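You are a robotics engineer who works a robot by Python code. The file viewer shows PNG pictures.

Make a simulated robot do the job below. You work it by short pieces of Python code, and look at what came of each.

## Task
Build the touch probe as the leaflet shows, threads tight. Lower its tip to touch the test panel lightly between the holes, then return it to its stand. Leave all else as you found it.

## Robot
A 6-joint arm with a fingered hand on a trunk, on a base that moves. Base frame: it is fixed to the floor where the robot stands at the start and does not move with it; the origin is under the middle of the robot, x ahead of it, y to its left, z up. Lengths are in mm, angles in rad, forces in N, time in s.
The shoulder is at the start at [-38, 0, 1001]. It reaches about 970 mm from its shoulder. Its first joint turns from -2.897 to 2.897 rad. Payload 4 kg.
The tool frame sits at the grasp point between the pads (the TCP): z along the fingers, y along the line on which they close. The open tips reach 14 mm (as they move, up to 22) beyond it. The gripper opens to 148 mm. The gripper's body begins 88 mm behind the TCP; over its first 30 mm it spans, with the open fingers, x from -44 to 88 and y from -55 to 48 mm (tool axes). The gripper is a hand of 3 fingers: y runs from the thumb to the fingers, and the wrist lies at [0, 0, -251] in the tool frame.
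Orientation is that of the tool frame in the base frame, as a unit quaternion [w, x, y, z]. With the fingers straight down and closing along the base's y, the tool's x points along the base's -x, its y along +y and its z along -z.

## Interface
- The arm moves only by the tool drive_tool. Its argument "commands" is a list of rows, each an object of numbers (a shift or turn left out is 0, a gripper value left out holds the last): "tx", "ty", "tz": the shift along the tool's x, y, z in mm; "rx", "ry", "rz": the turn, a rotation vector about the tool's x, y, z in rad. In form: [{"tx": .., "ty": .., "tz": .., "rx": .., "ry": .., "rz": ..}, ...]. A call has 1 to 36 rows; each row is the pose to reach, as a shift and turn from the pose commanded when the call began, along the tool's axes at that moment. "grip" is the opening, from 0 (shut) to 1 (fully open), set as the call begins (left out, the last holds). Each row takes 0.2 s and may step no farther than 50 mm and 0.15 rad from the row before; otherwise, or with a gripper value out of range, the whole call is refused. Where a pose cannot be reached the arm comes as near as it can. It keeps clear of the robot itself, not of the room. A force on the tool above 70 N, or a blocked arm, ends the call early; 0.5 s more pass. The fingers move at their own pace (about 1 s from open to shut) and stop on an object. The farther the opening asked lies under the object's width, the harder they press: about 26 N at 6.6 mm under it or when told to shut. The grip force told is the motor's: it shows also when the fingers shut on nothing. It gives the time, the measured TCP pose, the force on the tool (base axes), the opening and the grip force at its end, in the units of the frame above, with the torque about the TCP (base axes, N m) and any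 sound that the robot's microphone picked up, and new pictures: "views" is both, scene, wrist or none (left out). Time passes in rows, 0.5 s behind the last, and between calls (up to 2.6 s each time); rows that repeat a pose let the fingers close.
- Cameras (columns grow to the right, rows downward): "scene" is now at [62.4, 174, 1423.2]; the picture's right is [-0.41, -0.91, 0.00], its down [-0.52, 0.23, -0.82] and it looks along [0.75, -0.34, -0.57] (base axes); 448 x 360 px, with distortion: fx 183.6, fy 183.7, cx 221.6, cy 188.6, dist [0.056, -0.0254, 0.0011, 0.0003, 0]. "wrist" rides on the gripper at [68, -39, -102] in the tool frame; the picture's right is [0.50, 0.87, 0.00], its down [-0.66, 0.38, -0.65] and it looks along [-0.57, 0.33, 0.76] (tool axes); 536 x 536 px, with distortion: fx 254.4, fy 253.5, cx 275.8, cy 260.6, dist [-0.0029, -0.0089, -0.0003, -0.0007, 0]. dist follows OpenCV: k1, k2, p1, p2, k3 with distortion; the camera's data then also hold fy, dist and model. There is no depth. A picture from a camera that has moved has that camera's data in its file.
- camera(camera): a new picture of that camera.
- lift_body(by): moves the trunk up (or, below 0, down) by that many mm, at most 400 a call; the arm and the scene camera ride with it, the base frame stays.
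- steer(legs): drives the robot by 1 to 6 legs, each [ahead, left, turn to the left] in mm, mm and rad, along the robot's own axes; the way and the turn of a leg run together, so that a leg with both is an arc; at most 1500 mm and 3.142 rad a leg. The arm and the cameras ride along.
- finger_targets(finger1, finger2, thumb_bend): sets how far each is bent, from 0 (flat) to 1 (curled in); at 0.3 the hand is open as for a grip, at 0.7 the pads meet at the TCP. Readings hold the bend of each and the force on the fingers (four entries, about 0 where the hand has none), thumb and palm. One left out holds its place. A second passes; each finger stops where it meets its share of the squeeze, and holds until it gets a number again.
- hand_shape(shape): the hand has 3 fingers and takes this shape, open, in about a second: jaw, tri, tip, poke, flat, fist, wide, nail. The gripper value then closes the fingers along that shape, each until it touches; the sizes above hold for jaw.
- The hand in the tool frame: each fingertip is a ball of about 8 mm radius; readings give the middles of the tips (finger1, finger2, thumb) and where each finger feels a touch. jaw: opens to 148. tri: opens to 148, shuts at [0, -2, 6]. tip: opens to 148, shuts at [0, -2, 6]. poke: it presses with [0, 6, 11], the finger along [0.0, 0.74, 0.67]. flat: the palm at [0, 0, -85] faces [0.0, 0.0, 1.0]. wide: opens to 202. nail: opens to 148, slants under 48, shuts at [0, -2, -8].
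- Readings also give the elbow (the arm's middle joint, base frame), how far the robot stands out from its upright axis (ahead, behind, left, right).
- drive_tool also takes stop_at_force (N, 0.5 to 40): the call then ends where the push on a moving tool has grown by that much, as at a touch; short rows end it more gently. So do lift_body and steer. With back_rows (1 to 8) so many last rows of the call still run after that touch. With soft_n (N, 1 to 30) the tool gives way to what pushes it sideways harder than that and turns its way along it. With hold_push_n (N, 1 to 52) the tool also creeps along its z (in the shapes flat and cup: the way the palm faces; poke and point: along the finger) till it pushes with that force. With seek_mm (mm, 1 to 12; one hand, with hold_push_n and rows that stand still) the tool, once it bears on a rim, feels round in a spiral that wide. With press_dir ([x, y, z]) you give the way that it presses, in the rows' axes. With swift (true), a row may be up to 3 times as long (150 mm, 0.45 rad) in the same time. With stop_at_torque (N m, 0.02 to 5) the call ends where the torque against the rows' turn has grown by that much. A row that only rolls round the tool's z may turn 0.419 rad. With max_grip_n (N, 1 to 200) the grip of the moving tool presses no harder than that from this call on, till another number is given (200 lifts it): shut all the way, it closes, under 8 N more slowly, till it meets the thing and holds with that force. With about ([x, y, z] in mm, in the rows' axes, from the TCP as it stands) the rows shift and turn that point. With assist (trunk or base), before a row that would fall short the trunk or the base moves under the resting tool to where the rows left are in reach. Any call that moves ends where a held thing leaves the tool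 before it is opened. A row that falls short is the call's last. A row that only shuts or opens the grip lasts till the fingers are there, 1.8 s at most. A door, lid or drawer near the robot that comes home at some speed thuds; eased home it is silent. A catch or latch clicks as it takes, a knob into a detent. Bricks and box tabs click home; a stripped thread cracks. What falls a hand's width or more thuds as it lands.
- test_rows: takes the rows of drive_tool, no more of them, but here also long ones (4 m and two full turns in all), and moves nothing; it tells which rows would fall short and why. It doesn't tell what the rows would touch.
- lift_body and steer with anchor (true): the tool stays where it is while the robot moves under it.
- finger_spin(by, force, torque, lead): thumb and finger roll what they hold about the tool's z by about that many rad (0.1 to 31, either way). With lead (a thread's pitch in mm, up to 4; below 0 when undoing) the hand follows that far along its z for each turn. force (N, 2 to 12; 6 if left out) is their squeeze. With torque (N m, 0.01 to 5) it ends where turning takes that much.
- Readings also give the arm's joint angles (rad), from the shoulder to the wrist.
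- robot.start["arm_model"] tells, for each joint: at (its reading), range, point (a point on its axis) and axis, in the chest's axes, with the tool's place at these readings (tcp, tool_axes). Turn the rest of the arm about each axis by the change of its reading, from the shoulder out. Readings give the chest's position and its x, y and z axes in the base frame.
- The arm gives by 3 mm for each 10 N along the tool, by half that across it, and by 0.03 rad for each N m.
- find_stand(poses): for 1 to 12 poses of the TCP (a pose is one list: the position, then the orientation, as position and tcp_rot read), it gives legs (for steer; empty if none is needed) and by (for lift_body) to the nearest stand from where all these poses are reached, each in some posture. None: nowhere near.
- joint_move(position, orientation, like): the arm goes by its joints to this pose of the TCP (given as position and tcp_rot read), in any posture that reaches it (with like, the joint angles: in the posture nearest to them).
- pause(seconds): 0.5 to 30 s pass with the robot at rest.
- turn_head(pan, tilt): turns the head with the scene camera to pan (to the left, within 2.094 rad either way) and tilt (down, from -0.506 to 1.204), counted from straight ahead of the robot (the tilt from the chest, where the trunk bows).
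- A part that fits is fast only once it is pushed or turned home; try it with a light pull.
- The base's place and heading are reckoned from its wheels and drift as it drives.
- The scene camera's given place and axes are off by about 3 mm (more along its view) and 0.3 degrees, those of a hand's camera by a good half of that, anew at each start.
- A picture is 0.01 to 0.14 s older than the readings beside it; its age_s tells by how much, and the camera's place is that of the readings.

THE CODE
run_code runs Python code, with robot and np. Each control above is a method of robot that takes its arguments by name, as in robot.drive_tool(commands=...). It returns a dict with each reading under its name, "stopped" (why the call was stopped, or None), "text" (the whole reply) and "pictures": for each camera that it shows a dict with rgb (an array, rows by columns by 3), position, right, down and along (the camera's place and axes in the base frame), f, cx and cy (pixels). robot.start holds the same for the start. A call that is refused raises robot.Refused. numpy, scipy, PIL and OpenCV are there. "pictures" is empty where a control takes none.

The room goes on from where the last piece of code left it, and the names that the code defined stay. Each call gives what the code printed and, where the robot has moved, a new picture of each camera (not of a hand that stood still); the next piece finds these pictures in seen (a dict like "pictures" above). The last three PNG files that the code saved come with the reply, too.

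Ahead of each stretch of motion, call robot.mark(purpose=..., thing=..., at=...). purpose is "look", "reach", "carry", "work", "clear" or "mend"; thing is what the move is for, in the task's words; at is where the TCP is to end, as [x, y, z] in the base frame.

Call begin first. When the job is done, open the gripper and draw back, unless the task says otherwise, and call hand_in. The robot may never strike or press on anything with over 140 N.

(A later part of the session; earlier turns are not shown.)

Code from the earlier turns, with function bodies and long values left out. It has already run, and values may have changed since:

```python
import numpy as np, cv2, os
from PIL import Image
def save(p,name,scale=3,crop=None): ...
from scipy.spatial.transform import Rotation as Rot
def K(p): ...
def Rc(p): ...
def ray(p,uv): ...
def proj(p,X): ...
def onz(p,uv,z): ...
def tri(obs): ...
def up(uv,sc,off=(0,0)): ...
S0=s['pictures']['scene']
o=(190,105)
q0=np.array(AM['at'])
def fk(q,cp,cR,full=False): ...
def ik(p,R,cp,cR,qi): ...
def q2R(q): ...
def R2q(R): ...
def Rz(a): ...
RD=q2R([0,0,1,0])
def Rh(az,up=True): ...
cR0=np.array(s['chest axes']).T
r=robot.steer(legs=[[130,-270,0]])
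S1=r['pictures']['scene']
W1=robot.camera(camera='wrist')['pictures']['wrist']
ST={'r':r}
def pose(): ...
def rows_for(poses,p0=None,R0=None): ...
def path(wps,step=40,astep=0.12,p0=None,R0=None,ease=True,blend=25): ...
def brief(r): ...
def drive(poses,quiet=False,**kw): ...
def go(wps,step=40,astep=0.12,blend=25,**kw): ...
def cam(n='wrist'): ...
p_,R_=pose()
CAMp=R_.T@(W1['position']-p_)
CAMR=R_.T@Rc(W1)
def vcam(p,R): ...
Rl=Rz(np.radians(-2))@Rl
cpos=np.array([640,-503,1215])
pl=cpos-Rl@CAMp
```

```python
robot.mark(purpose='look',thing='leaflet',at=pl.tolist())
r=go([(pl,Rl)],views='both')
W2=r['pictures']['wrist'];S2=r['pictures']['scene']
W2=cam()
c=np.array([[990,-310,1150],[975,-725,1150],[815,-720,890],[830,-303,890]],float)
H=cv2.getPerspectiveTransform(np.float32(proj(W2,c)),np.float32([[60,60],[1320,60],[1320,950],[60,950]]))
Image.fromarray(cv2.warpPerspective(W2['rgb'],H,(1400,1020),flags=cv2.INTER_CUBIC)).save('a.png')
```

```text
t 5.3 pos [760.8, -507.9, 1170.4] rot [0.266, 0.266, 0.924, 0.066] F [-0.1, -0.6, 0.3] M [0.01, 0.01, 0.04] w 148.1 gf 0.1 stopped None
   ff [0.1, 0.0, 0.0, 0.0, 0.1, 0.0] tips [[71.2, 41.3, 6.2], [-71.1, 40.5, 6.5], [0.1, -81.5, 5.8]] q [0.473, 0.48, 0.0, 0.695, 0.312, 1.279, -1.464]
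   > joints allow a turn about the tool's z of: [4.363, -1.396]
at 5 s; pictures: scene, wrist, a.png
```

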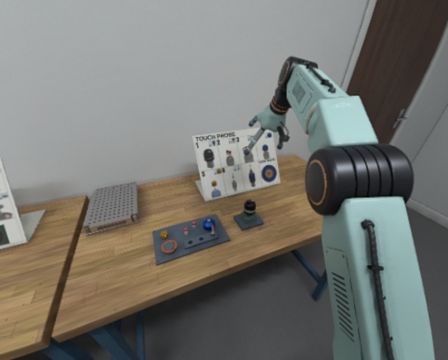

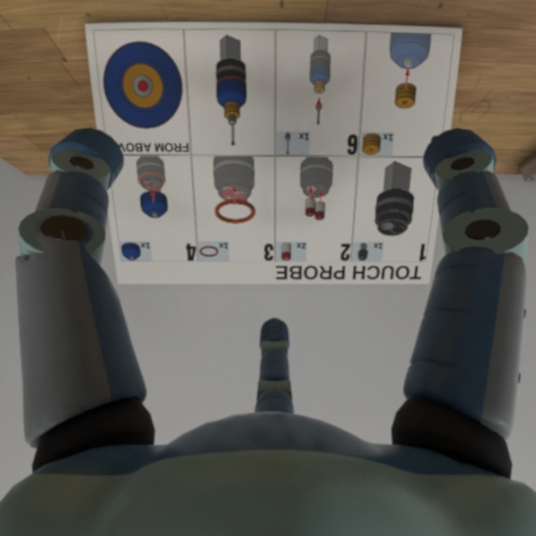

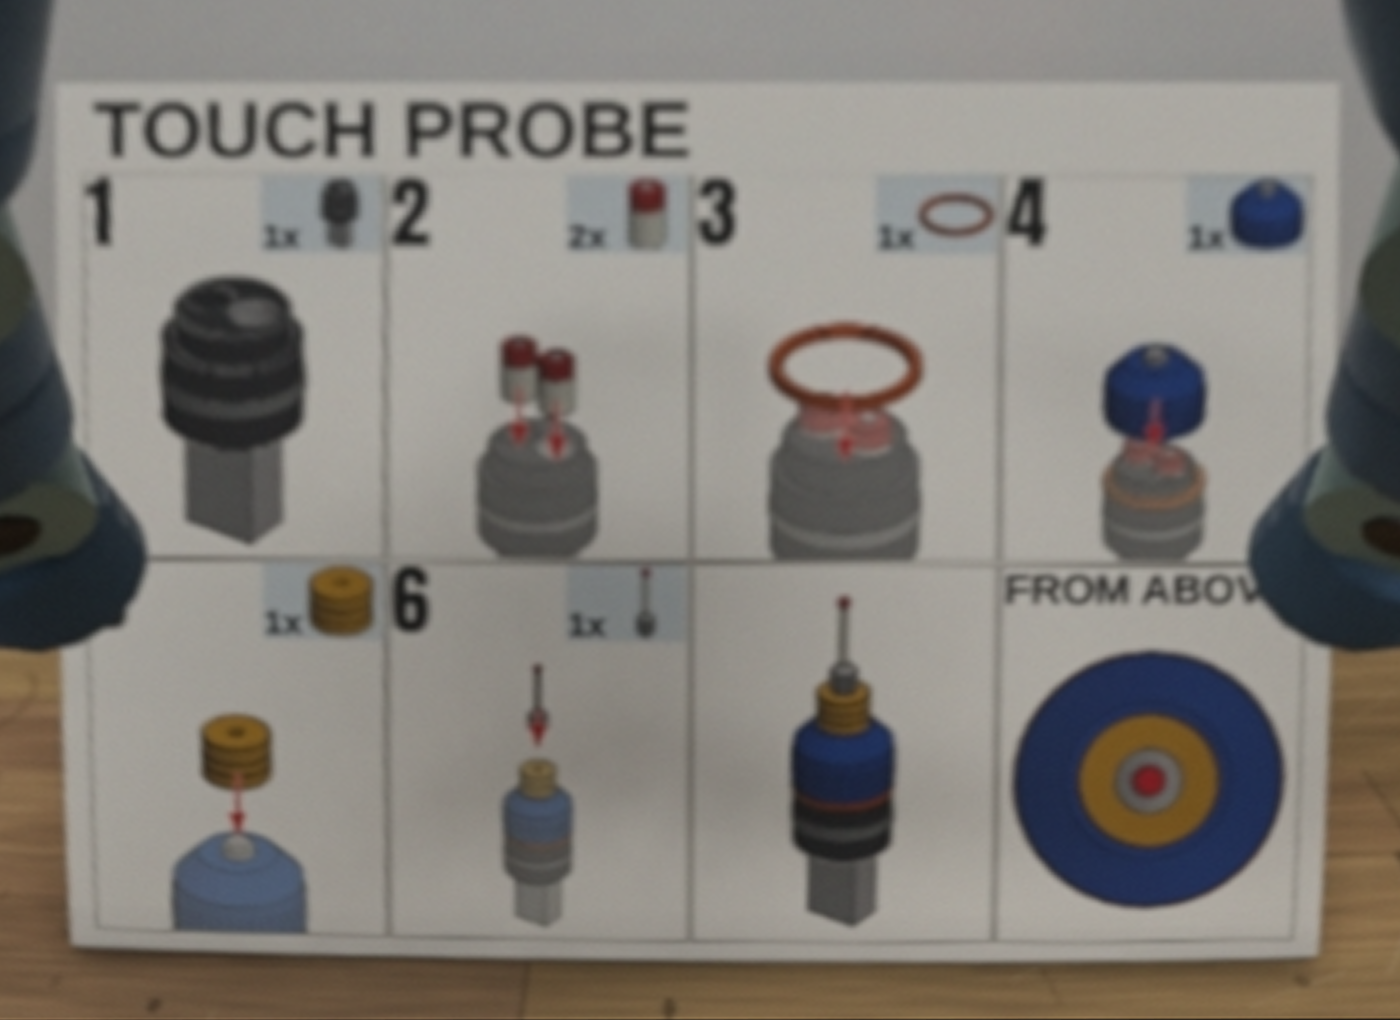

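```python
im=np.ascontiguousarray(W2['rgb'][::-1,::-1])
def sharp(im,sig=1.0,a=1.2):
    f=im.astype(np.float32);return np.clip(f+a*(f-cv2.GaussianBlur(f,(0,0),sig)),0,255).astype(np.uint8)
save(sharp(im),'a.png',7,(85,380,275,510))
save(sharp(im),'b.png',7,(255,380,450,510))
save(sharp(im),'c.png',5,(100,268,425,385))
```

```text
at 5 s; pictures: a.png, b.png, c.png
```

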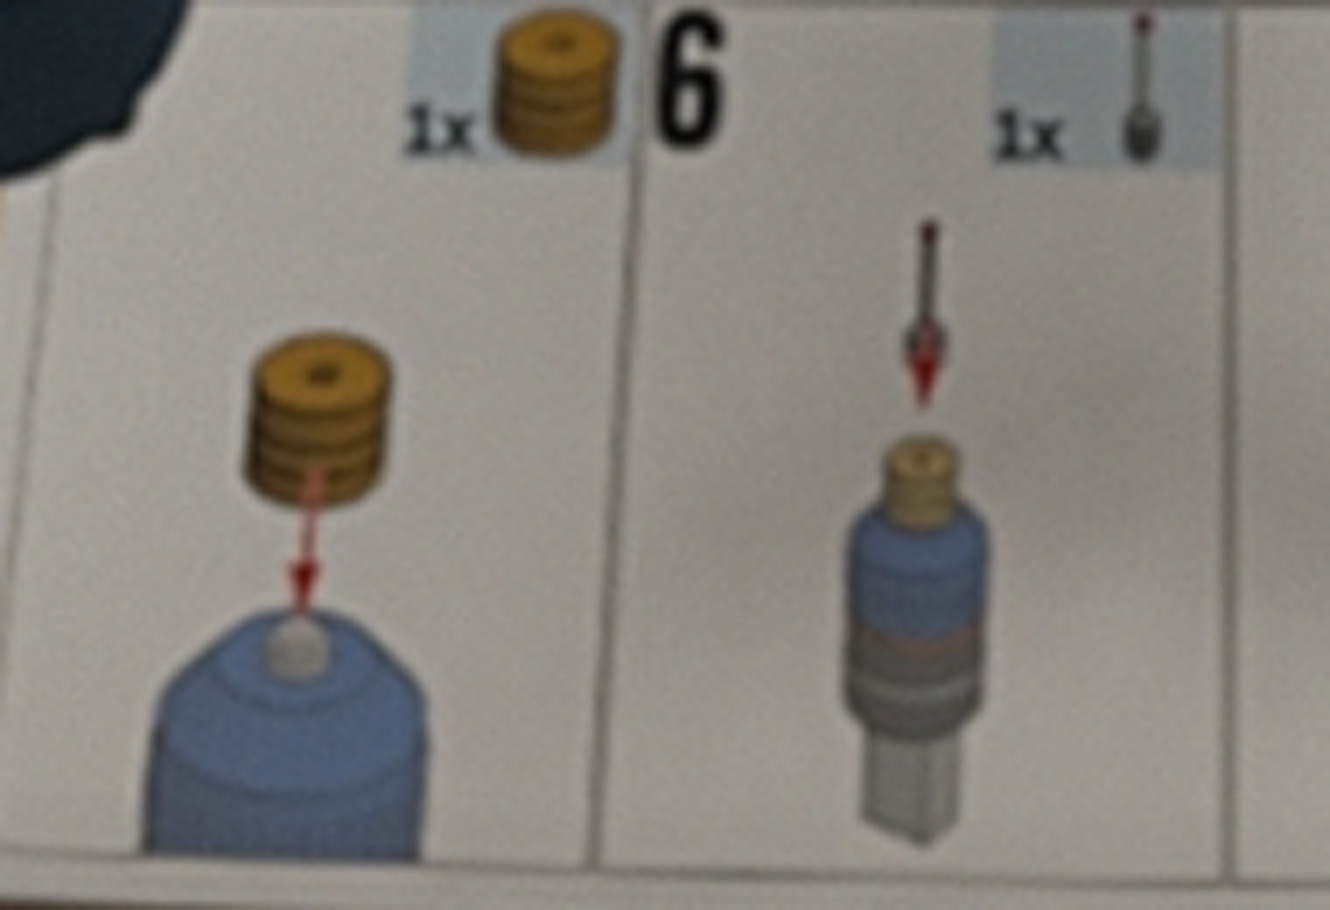

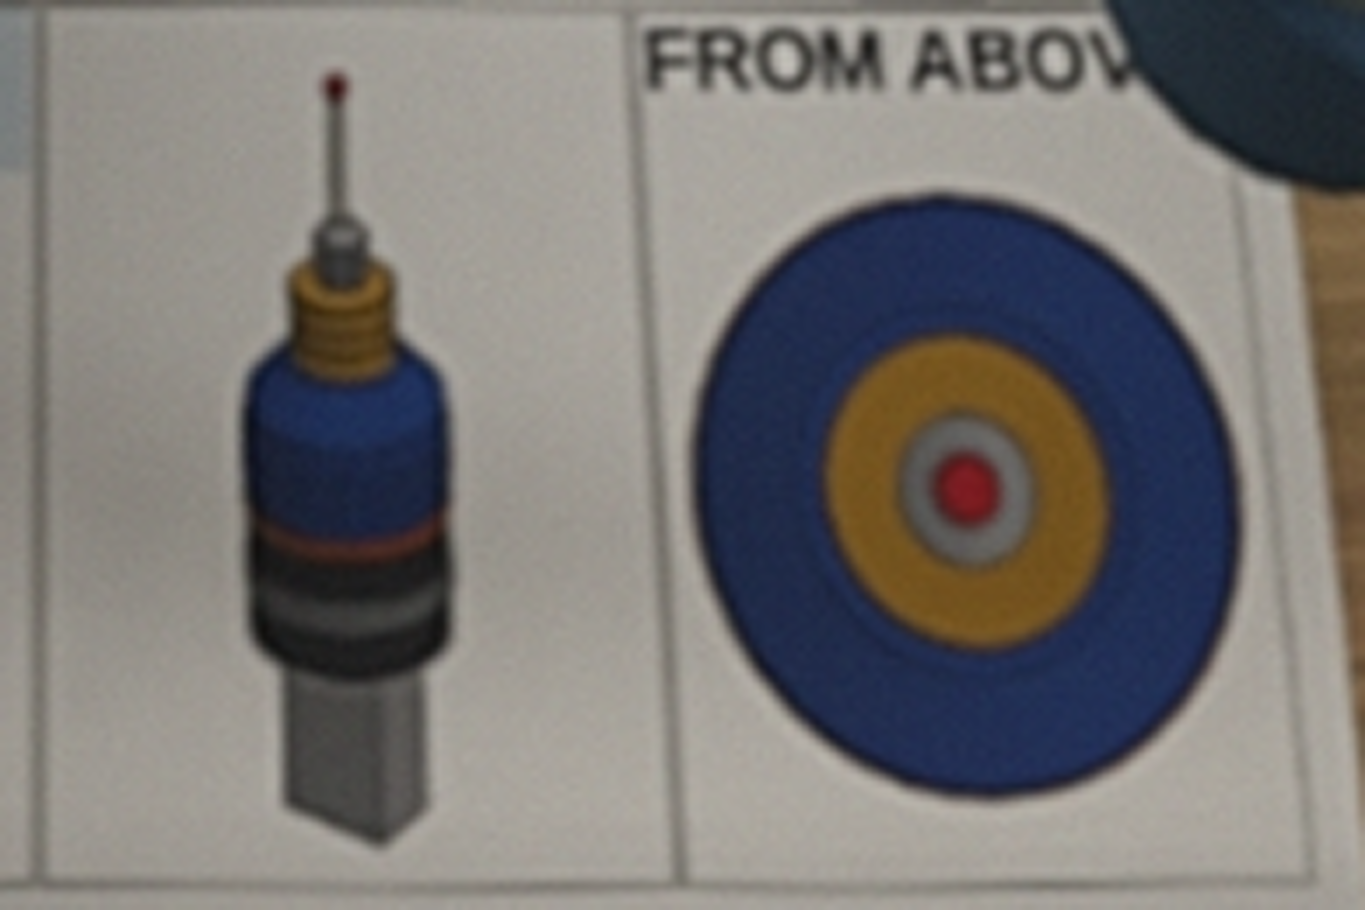

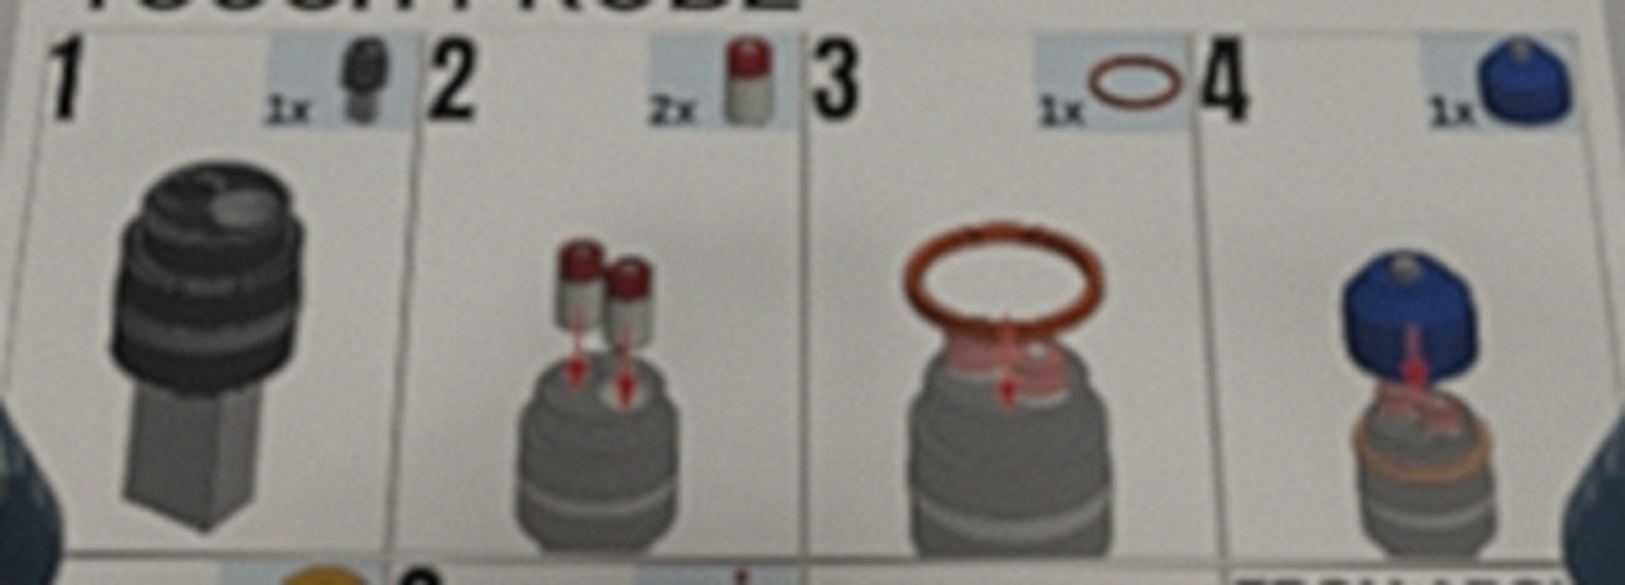

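```python
robot.mark(purpose='reach',thing='first cell (passing over the probe body)',at=[640,-400,1045])
r=robot.hand_shape(shape='tip');ST['r']=r;brief(r)
r=go([([640,-400,1045],RD)],grip=0.6,views='both')
W3=cam();S3=r['pictures']['scene'];P3=pose()
save(W3,'a.png',2)
uv=proj(W3,[640,-413,985])[0].astype(int);print(uv)
save(W3,'b.png',7,(uv[0]-70,uv[1]-80,uv[0]+70,uv[1]+50))
```

```text
t 6.2 pos [760.7, -507.9, 1170.5] rot [0.266, 0.266, 0.924, 0.065] F [-0.4, 0.5, -0.8] M [-0.02, 0.03, -0.02] w 148.1 gf 0.0 stopped None
   ff [0.0, 0.0, 0.0, 0.0, 0.0, 0.0] tips [[71.2, 41.3, 6.2], [-71.1, 40.5, 6.5], [0.1, -81.5, 5.8]] q [0.471, 0.478, 0.0, 0.696, 0.312, 1.278, -1.466]
t 8.2 pos [641.1, -399.3, 1045.1] rot [0.001, 0.001, 1.0, 0.0] F [0.3, -0.3, 0.1] M [0.0, 0.0, -0.03] w 88.1 gf 0.1 stopped None
   ff [0.0, 0.0, 0.1, 0.0, 0.1, 0.1] tips [[44.9, 26.0, 6.3], [-45.0, 25.7, 5.6], [0.0, -51.6, 6.4]] q [0.26, 0.33, 0.0, 1.19, 0.052, 1.429, -1.834]
   > joints allow a turn about the tool's z of: [4.712, -1.047]
[262 180]
at 8 s; pictures: scene, wrist, a.png, b.png
```

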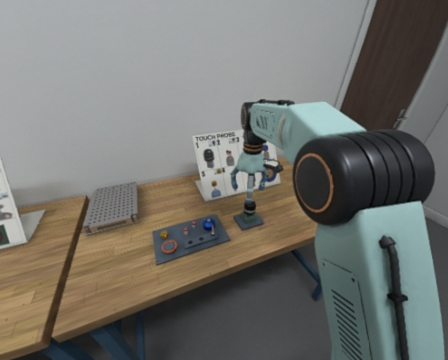

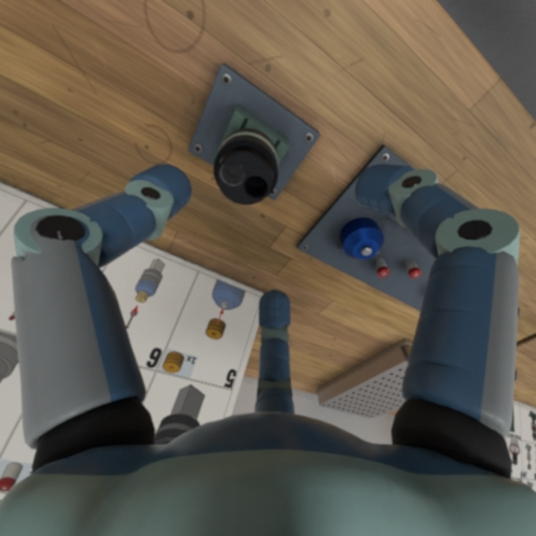

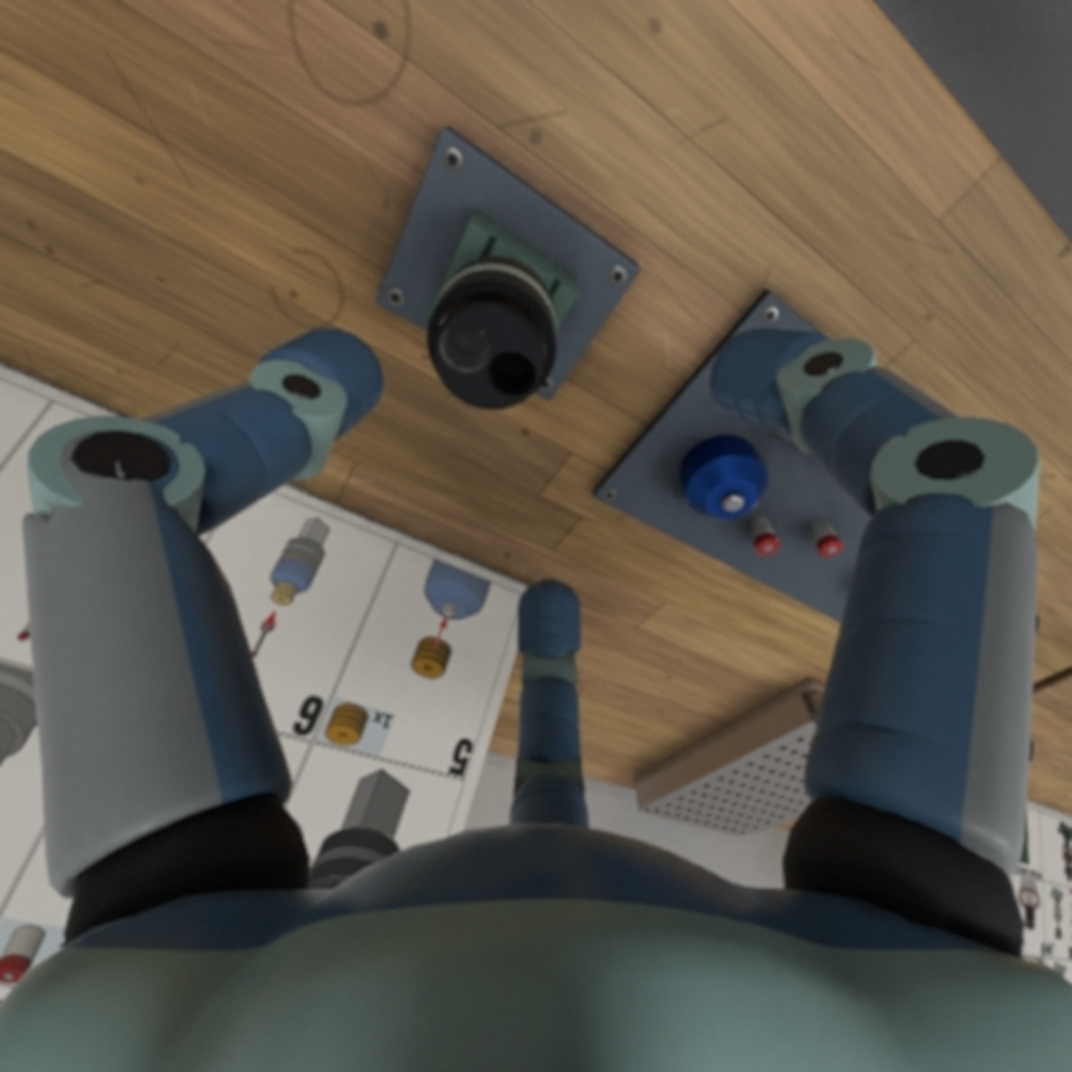

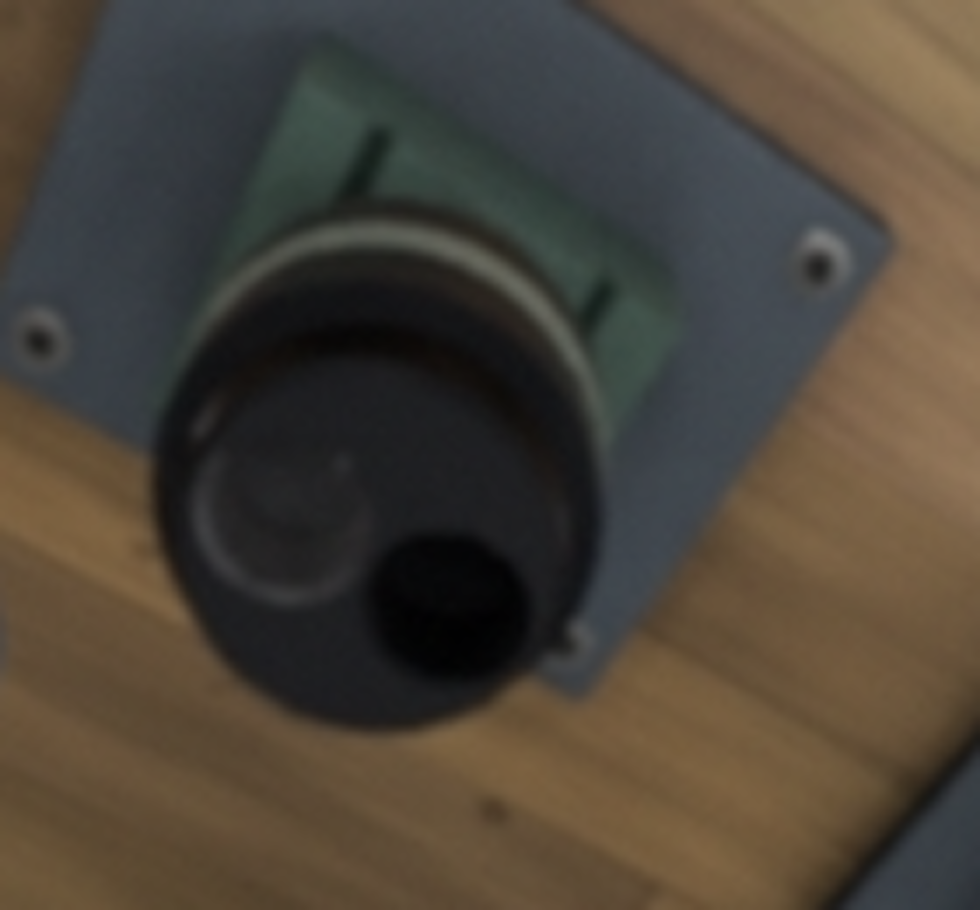

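```python
def gam(im,g=0.6): return (255*(im/255.)**g).astype(np.uint8)
def circ(c,r,n=72):
    a=np.linspace(0,2*np.pi,n);return np.array(c,float)+np.c_[r*np.cos(a),r*np.sin(a),0*a]
def zoom(p,X,half=50,sc=9,curves=[],g=0.7,name=None,pts=[]):
    uv=proj(p,X)[0] if len(X)==3 else np.array(X)
    x0,y0=int(uv[0])-half,int(uv[1])-half
    M=np.float32([[sc,0,(-x0+.5)*sc-.5],[0,sc,(-y0+.5)*sc-.5]])
    im=cv2.warpAffine(gam(p['rgb'],g),M,(2*half*sc,2*half*sc),flags=cv2.INTER_CUBIC)
    cols=[(0,255,0),(255,255,0),(0,255,255),(255,0,255),(255,128,0),(255,255,255)]
    for i,c in enumerate(curves):
        q=(proj(p,c)-[x0,y0]+.5)*sc-.5
        for a in q: cv2.circle(im,(int(round(a[0])),int(round(a[1]))),1,cols[i%6],-1)
    if name: Image.fromarray(im).save(name)
    print('zoom origin',(x0,y0),'scale',sc)
    return im
o3=(262-70,180-80)
F={'bA':[(W1,up((155,600),7,(55,25))),(W3,up((283,520),7,o3))],
'bB':[(W1,up((315,685),7,(55,25))),(W3,up((449,607),7,o3))],
'sFL':[(W1,up((829,488),7,(55,25))),(W3,up((819,263),7,o3))],
'sFR':[(W1,up((276,146),7,(55,25))),(W3,up((453,158),2))],
'sBL':[(W1,up((720,839),7,(55,25))),(W3,up((567,640),7,o3))],
'tFR':[(W1,up((268,90),5,(190,95))),(W3,up((771,314),2))],
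'tBR':[(W1,up((60,522),5,(190,95))),(W3,up((611,494),2))],
'blue':[(W1,up((262,510),5,(190,95))),(W3,up((734,503),2))],
'c2':[(W1,up((402,635),5,(190,95))),(W3,up((767,545),2))],
'c1':[(W1,up((541,638),5,(190,95))),(W3,up((830,546),2))]}
for k,v in F.items(): print(k,tri(v))
a=zoom(W3,(246,170),45,10,g=.5);b=zoom(W1,(100,108),45,10,g=.5)
Image.fromarray(np.hstack([a,b])).save('a.png')
```

```text
bA (array([ 647.98, -432.12,  977.76]), [0.8716868594586117, 0.8716868594585202])
bB (array([ 649.26, -413.82,  975.57]), [0.5125924016183018, 0.5125924016185538])
sFL (array([ 617.97, -380.22,  890.87]), [0.9048523840167215, 0.9048523840167906])
sFR (array([ 614.62, -464.28,  892.15]), [0.7704790357502883, 0.770479035750101])
sBL (array([ 682.23, -382.56,  890.93]), [0.5145163691741083, 0.5145163691741775])
tFR (array([ 595.46, -302.47,  886.47]), [0.7784047681925825, 0.7784047681923802])
tBR (array([ 729.67, -307.5 ,  887.47]), [0.43323042116585897, 0.4332304211656751])
blue (array([ 679.18, -261.08,  921.33]), [0.9088926180434345, 0.9088926180434429])
c2 (array([ 702.63, -205.01,  905.78]), [0.3957587685788867, 0.39575876857911263])
c1 (array([ 682.88, -167.7 ,  904.96]), [0.4695122341479327, 0.46951223414793625])
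zoom origin (201, 125) scale 10
zoom origin (55, 63) scale 10
at 8 s; pictures: a.png
```

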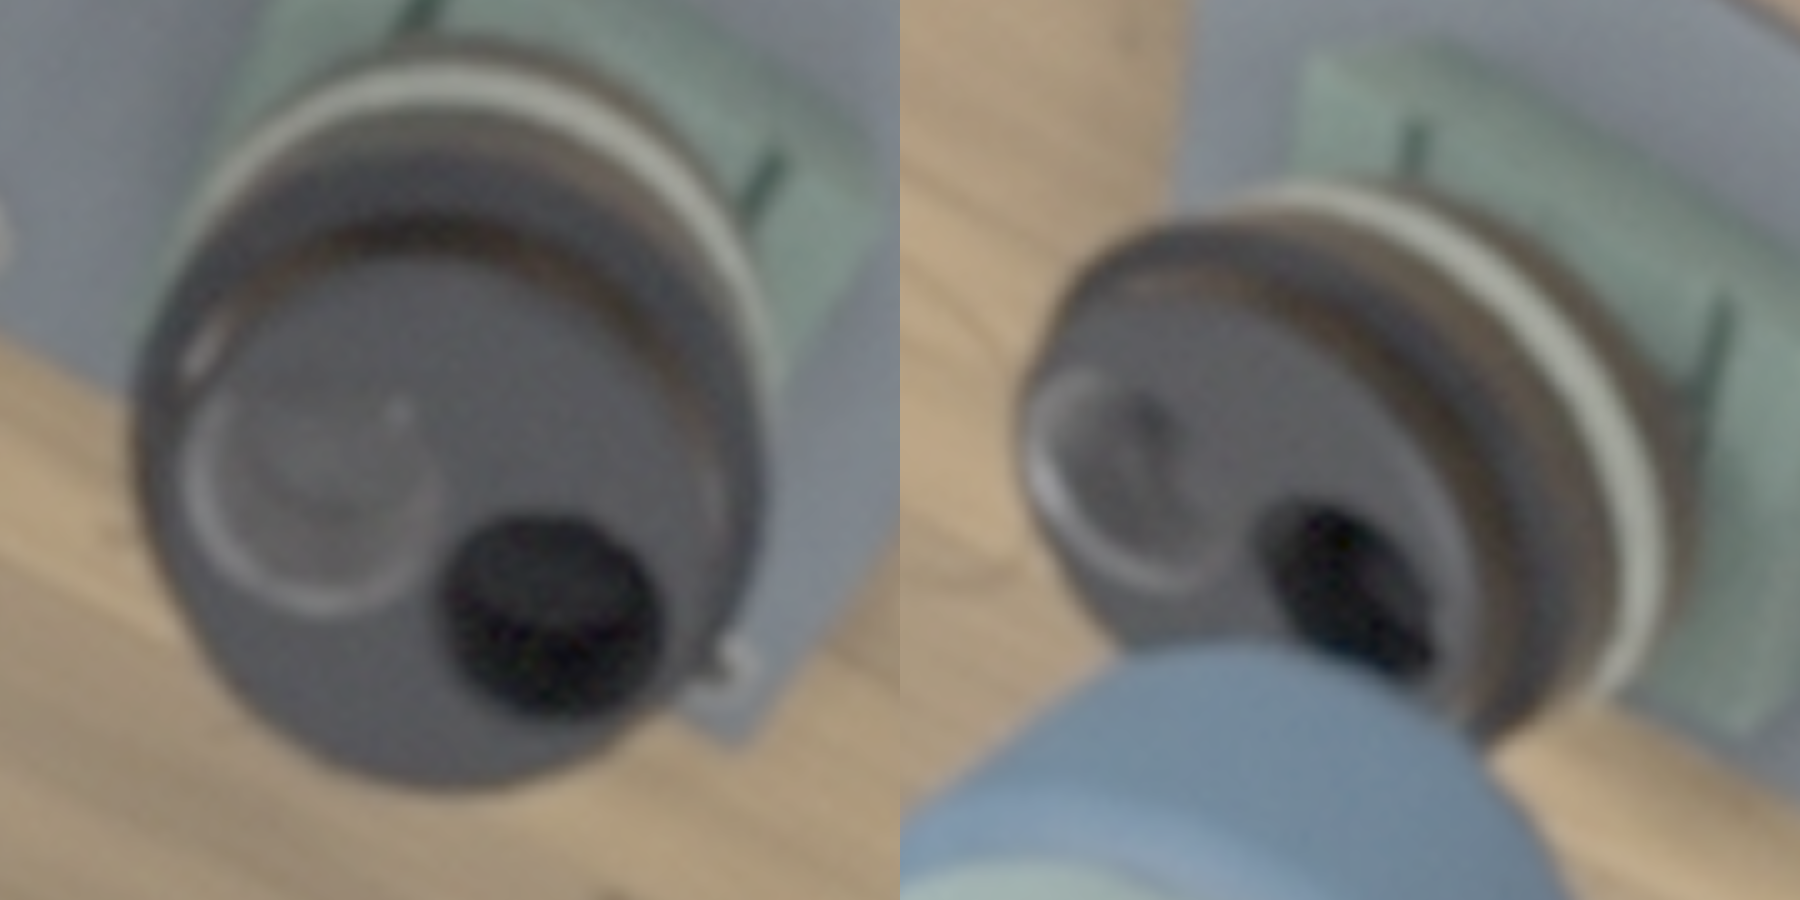

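```python
TC=dict(W3);TC['position']=np.array([68,-39,-102.]);TC['right'],TC['down'],TC['along']=CAMR.T
def onplane(p,uv,n,d0):
    o_,d=ray(p,uv);n=np.array(n,float);return o_+d*(d0-o_@n)/(d@n)
for nm,uv in[('knuckle',(950,461)),('distal',(822,365))]:
    X=onplane(TC,up(uv,2),[.5,-.866,0],9);print('f1',nm,X,X@[.866,.5,0])
for nm,uv in[('knuckle',(120,457)),('distal',(301,386))]:
    X=onplane(TC,up(uv,2),[1,0,0],9);print('th',nm,X)
for nm,uv in[('knuckle',(965,460)),('distal',(925,327))]:
    X=onplane(TC,up(uv,2),[.5,-.866,0],9);print('f1 open',nm,X,X@[.866,.5,0])
print(proj(TC,r['fingertips']))
im=cv2.resize(W3['rgb'],None,fx=2,fy=2,interpolation=cv2.INTER_CUBIC)
def ball(p,c,rad,n=60):
    d=np.array(c,float)-p['position'];L=np.linalg.norm(d);d/=L
    a=np.cross(d,[0.3,.5,.8]);a/=np.linalg.norm(a);b=np.cross(d,a);t=np.linspace(0,2*np.pi,n)
    k=np.sqrt(1-(rad/L)**2)
    return np.array(c)-d*rad*rad/L+rad*k*(np.outer(np.cos(t),a)+np.outer(np.sin(t),b))
for t in r['fingertips']:
    for a in (proj(TC,ball(TC,t,8))+.5)*2-.5: cv2.circle(im,(int(a[0]),int(a[1])),1,(0,255,0),-1)
Image.fromarray(im[250:750,150:950]).resize((1600,1000)).save('a.png')
print('stylus ball',tri([(W1,up((373,383),5,(190,95))),(S1,up((222,843),8,(185,120)))]))
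```

```text
f1 knuckle [ 61.86  25.32 -46.09] 66.23384386797045
f1 distal [ 59.04  23.69 -12.09] 62.973681909769546
th knuckle [  9.   -68.87 -47.51]
th distal [  9.   -57.71 -15.8 ]
f1 open knuckle [ 63.05  26.01 -46.86] 67.60139999035263
f1 open distal [ 73.01  31.76 -14.68] 79.10666338807962
[[373.54 193.35]
 [274.93 303.7 ]
 [177.72 192.97]]
stylus ball (array([ 623.72, -255.49,  947.66]), [0.6575248229614565, 0.65752482296157])
at 8 s; pictures: a.png
```

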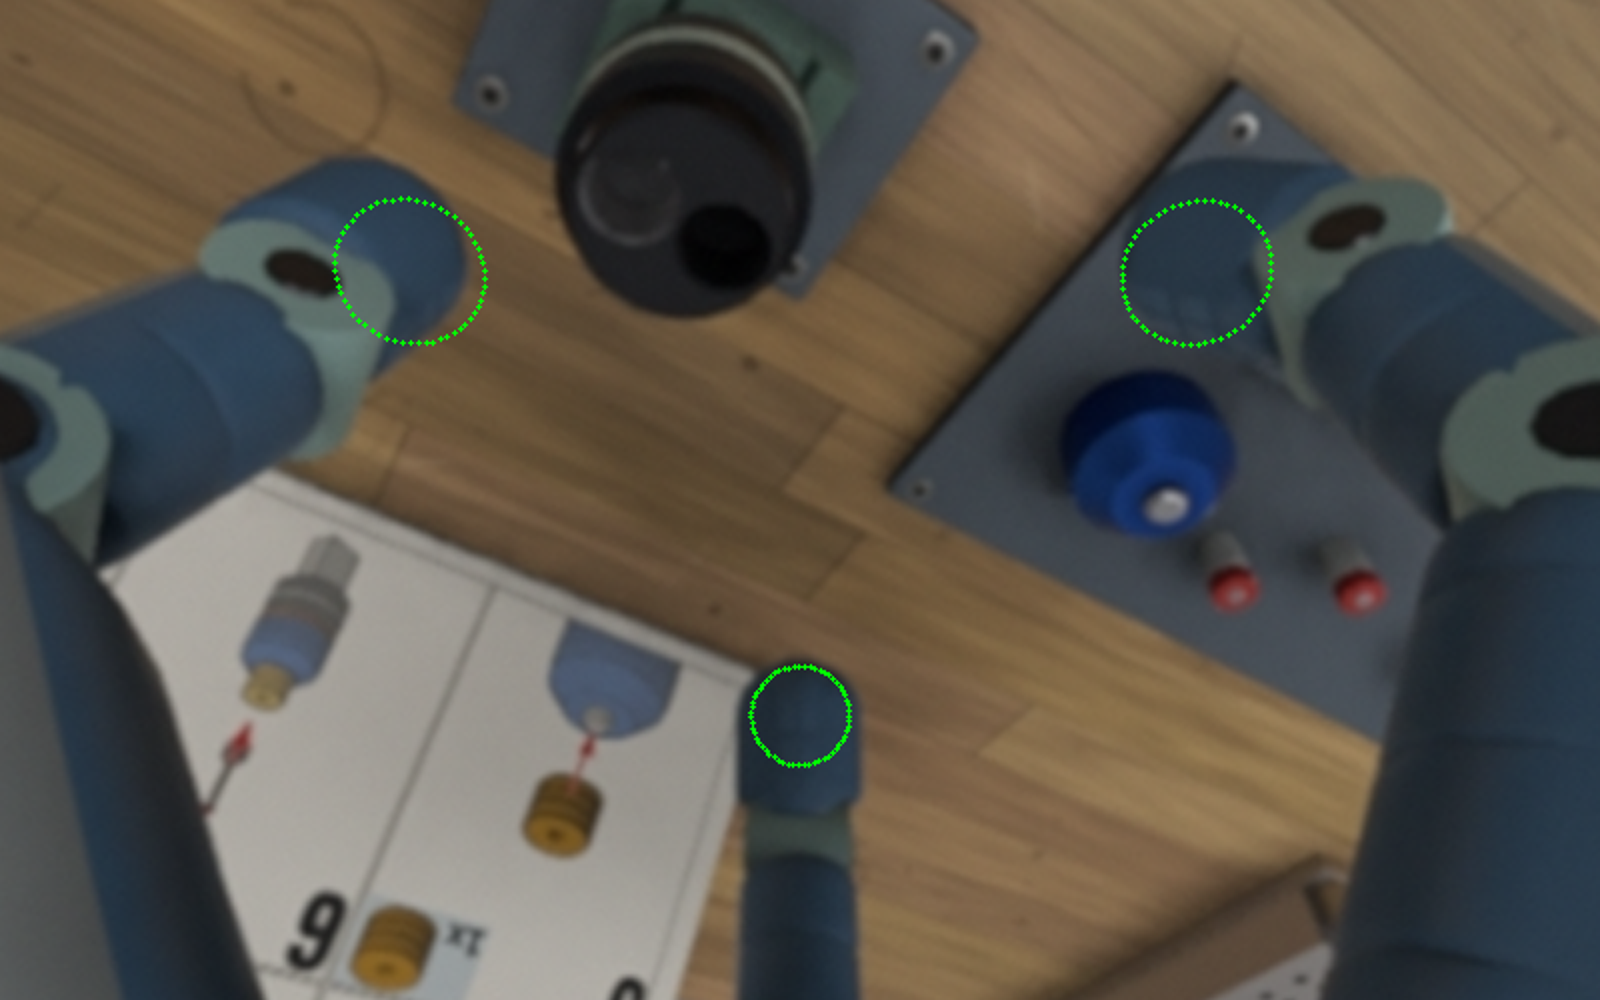

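```python
Rm30=Rz(np.radians(-30))@RD; Rp30=Rz(np.radians(30))@RD
robot.mark(purpose='reach',thing='first cell',at=[683,-168,945])
r=go([([682,-180,1025],Rm30),([683,-168,945],Rm30)],grip=0.21,views='both')
W4=cam();P4=pose()
save(W4,'a.png',2)
print(proj(W4,[683,-168,905]))
```

```text
t 10.5 pos [683.8, -170.2, 946.7] rot [0.001, 0.258, 0.966, 0.001] F [-0.3, -0.2, 0.2] M [0.0, 0.03, 0.0] w 30.4 gf 0.0 stopped None
   ff [0.0, 0.0, 0.0, 0.0, 0.0, 0.0] tips [[19.8, 12.5, 6.5], [-20.7, 12.1, 5.5], [-0.3, -24.0, 5.9]] q [-0.182, 0.478, 0.0, 1.222, -0.037, 1.246, -0.86]
   > joints allow a turn about the tool's z of: [3.84, -2.094]
[[281.61 203.5 ]]
at 10 s; pictures: scene, wrist, a.png
```

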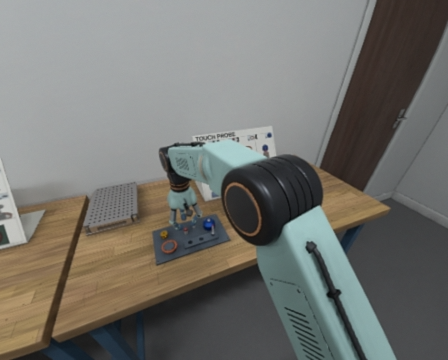

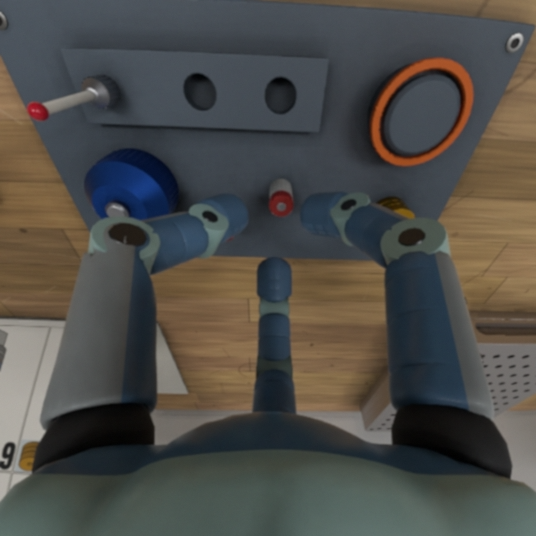

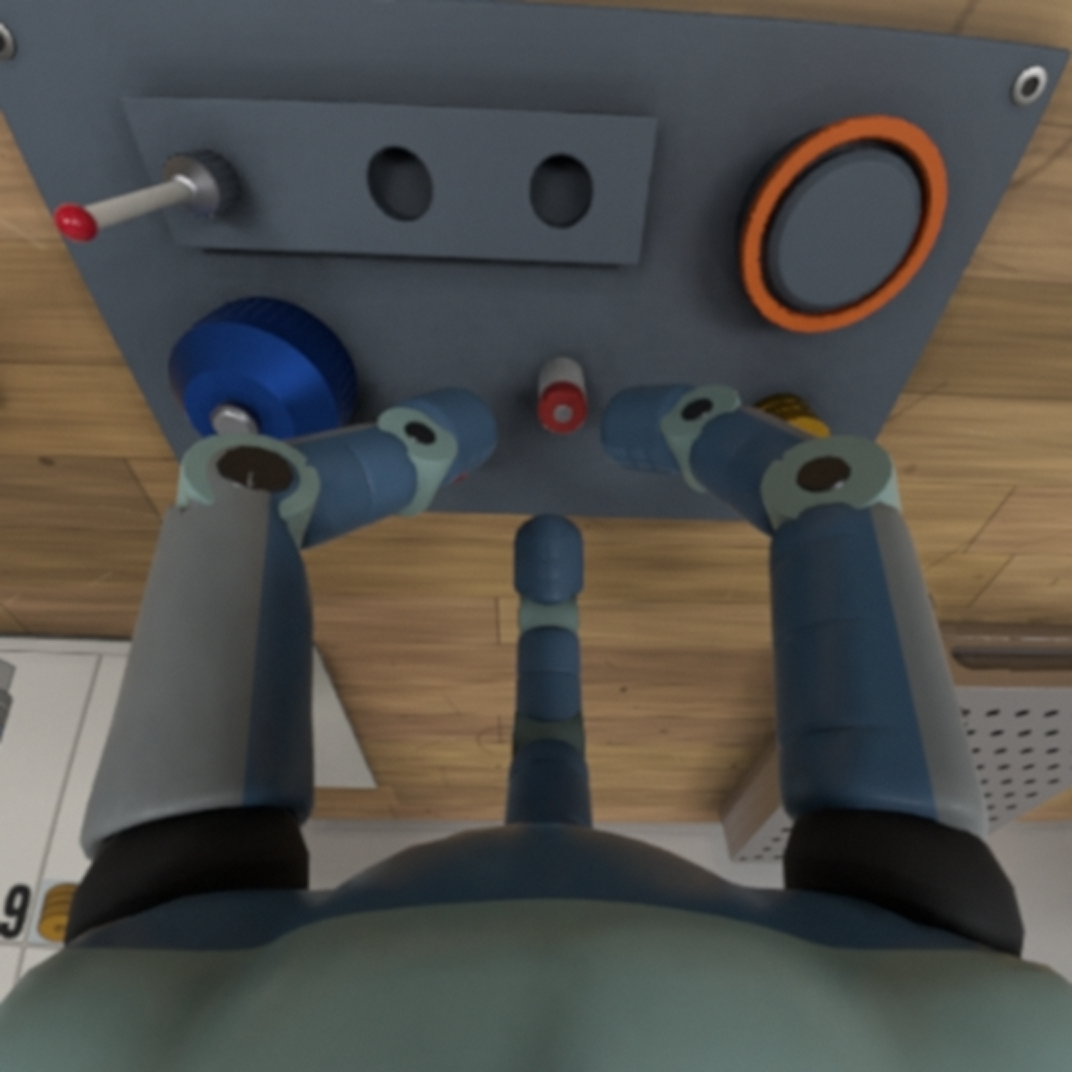

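```python
a=zoom(W4,(280,205),40,10,g=.7);b=zoom(W4,(75,100),50,8,g=.7)
c=zoom(W4,(425,110),66,6,g=.7);d=zoom(W4,(130,185),50,8,g=.7)
c=np.pad(c,((0,8),(0,8),(0,0)))
Image.fromarray(np.vstack([np.hstack([a,b]),np.hstack([c,d])])).save('a.png')
```

```text
zoom origin (240, 165) scale 10
zoom origin (25, 50) scale 8
zoom origin (359, 44) scale 6
zoom origin (80, 135) scale 8
at 10 s; pictures: a.png
```

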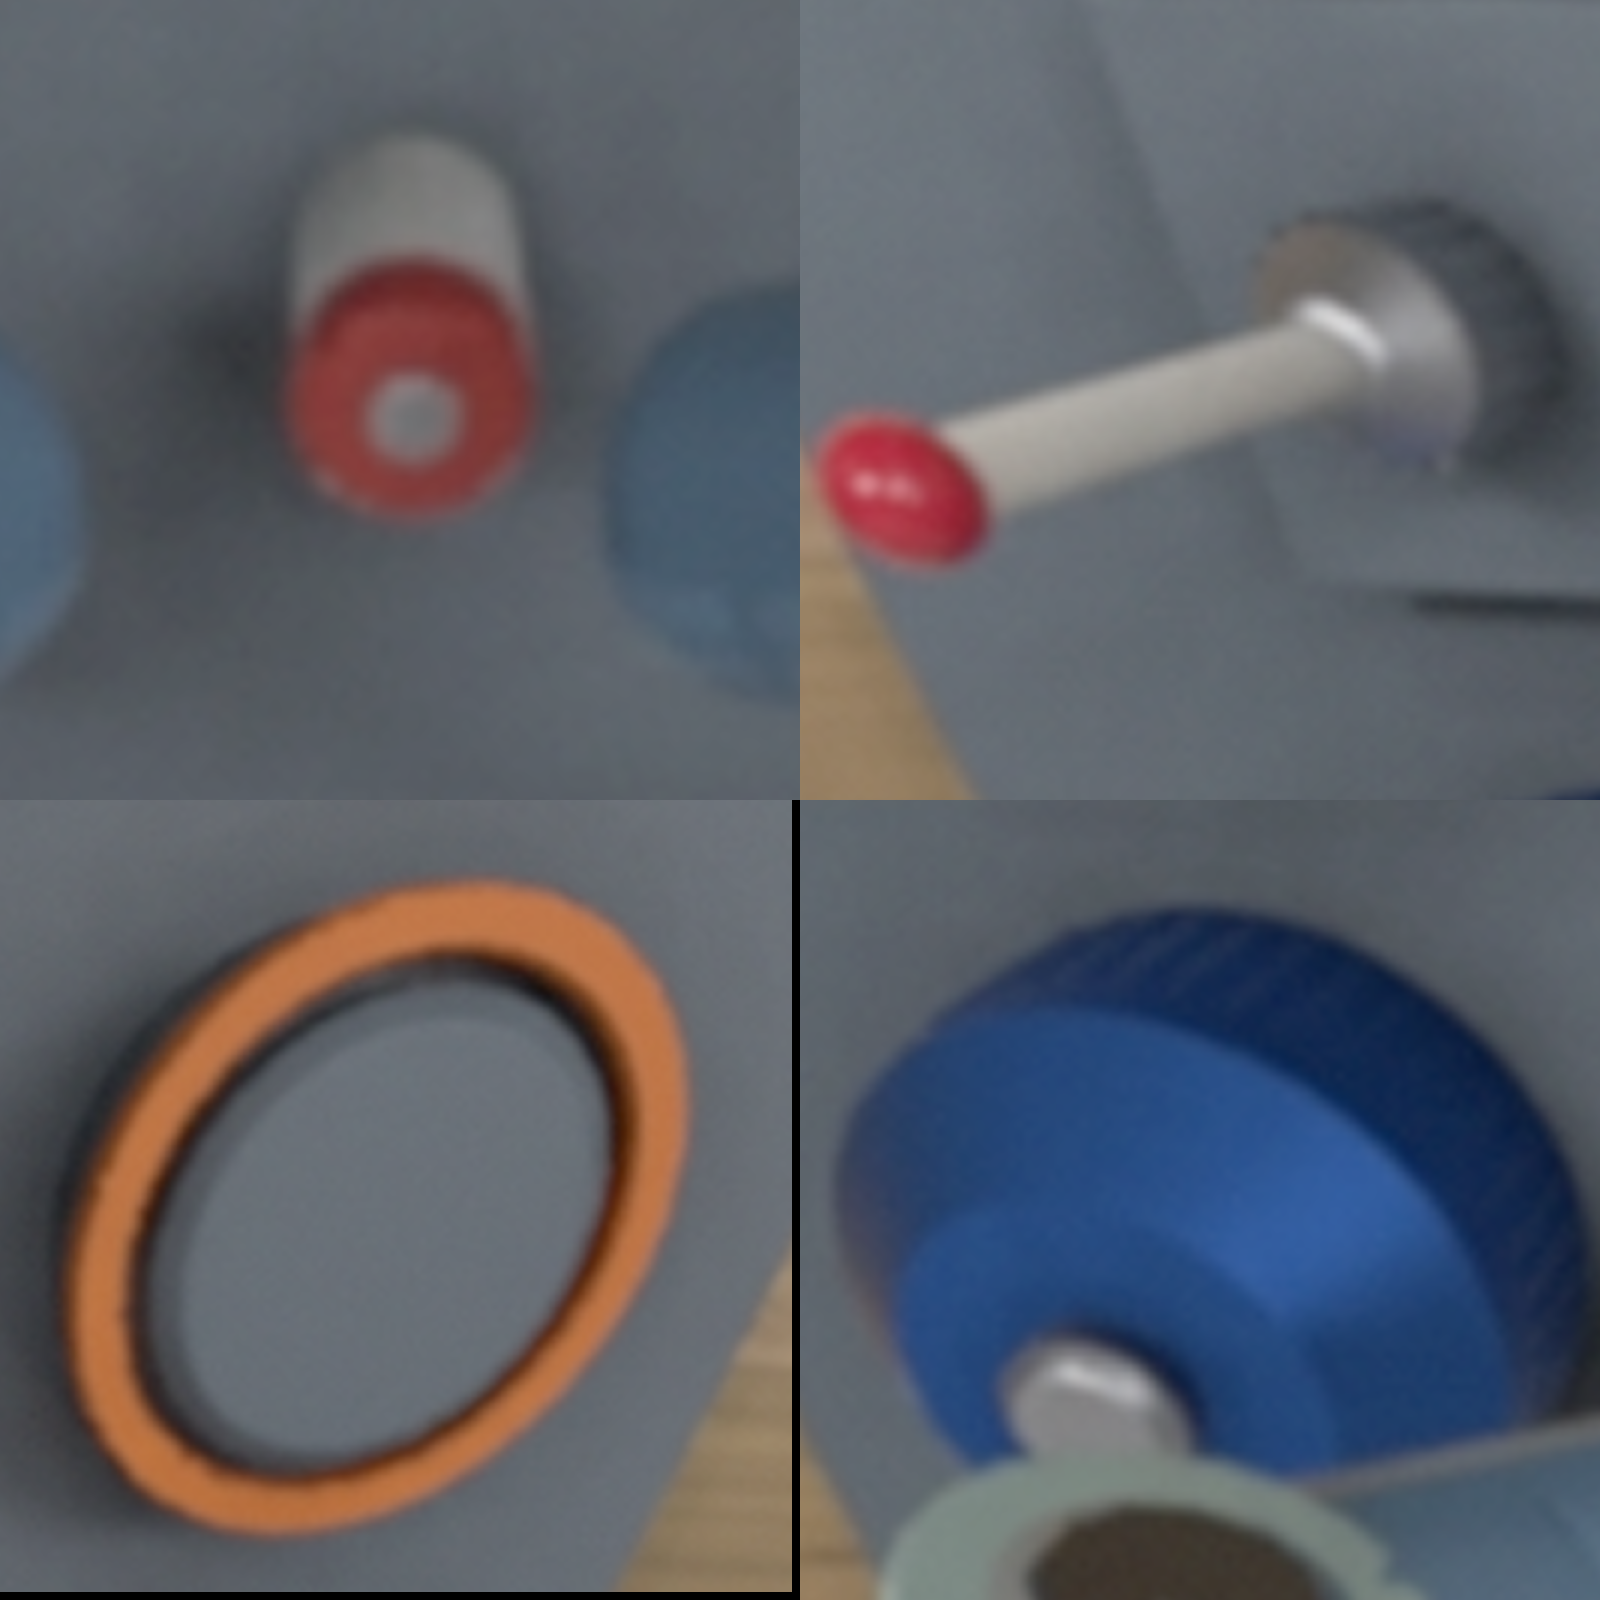

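```python
rc=robot.camera(camera='wrist');print(rc['text']);print([k for k in rc])
for W,P in[(W3,P3),(W4,P4),(r['pictures']['wrist'],P4)]:
    print(P[1].T@(W['position']-P[0]),Rot.from_matrix(CAMR.T@P[1].T@Rc(W)).as_rotvec()*1000)
print(r['text'])
F['c1'].append((W4,up((413,417),10,(240,165))))
F['ball']=[(W1,up((373,383),5,(190,95))),(W4,up((103,489),8,(25,50)))]
F['tFL']=[(W1,up((982,566),5,(190,95))),(W4,up((1029,86),2))]
F['h1']=[(W1,up((639,468),5,(190,95))),(W4,up((561,191),2))]
F['h2']=[(W1,up((521,394),5,(190,95))),(W4,up((400,184),2))]
F['blue'].append((W4,up((297,1415-800),8,(80,135))))
for k,v in F.items(): print(k,tri(v))
```

```text
taken
['stopped', 'text', 'taken', 'pictures']
[  66.12  -41.13 -101.23] [-2.    0.32 -0.32]
[  66.59  -39.98 -101.39] [-2.23 -0.6  -0.75]
[  66.59  -39.98 -101.39] [-2.23 -0.6  -0.75]
time_s: 10.5
position: [683.8, -170.2, 946.7]
tcp_rot: [0.001, 0.258, 0.966, 0.001]
wrist_force: [-0.3, -0.2, 0.2]
moment: [0.0, 0.03, 0.0]
gripper_width: 30.4
grip_force: 0.0
shape: tip
bend: [0.62, 0.62, 0.62]
finger forces: [0.0, 0.0, 0.0, 0.0, 0.0, 0.0]
fingertips: [[19.8, 12.5, 6.5], [-20.7, 12.1, 5.5], [-0.3, -24.0, 5.9]]
joint angles: [-0.182, 0.478, 0.0, 1.222, -0.037, 1.246, -0.86]
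elbow: [348.9, -231.0, 1267.9]
joints allow a turn about the tool's z of: [3.84, -2.094]
trunk travel left (down, up): [-150.0, 167.0]
robot x, y, heading: [124.6, -270.1, 0.001]
stands out: [621.0, 316.0, 362.0, 260.0]
chest position: [60.1, -272.2, 1006.7]
chest axes: [[0.9806, 0.0001, -0.196], [-0.0001, 1.0, 0.0], [0.196, 0.0, 0.9806]]
head pan, tilt: [-0.421, 0.604]
bA (array([ 647.98, -432.12,  977.76]), [0.8716868594586117, 0.8716868594585202])
bB (array([ 649.26, -413.82,  975.57]), [0.5125924016183018, 0.5125924016185538])
sFL (array([ 617.97, -380.22,  890.87]), [0.9048523840167215, 0.9048523840167906])
sFR (array([ 614.62, -464.28,  892.15]), [0.7704790357502883, 0.770479035750101])
sBL (array([ 682.23, -382.56,  890.93]), [0.5145163691741083, 0.5145163691741775])
tFR (array([ 595.46, -302.47,  886.47]), [0.7784047681925825, 0.7784047681923802])
tBR (array([ 729.67, -307.5 ,  887.47]), [0.43323042116585897, 0.4332304211656751])
blue (array([ 679.1 , -261.23,  921.67]), [0.9918885692804275, 0.83524058541084, 0.16419298303041358])
c2 (array([ 702.63, -205.01,  905.78]), [0.3957587685788867, 0.39575876857911263])
c1 (array([ 682.99, -168.36,  906.09]), [1.0992673436983509, 0.22579980794724372, 1.1703413121102177])
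ball (array([ 623.95, -255.82,  946.39]), [0.24275482693875797, 0.24275482693886183])
tFL (array([603.77, -50.16, 878.15]), [1.097733962815822, 1.0977339628158627])
h1 (array([ 627.42, -169.37,  890.9 ]), [0.19243856123209882, 0.19243856123182013])
h2 (array([ 625.75, -210.81,  892.33]), [0.22716698781531583, 0.22716698781522])
at 10 s; pictures: none, as the robot has not moved
```

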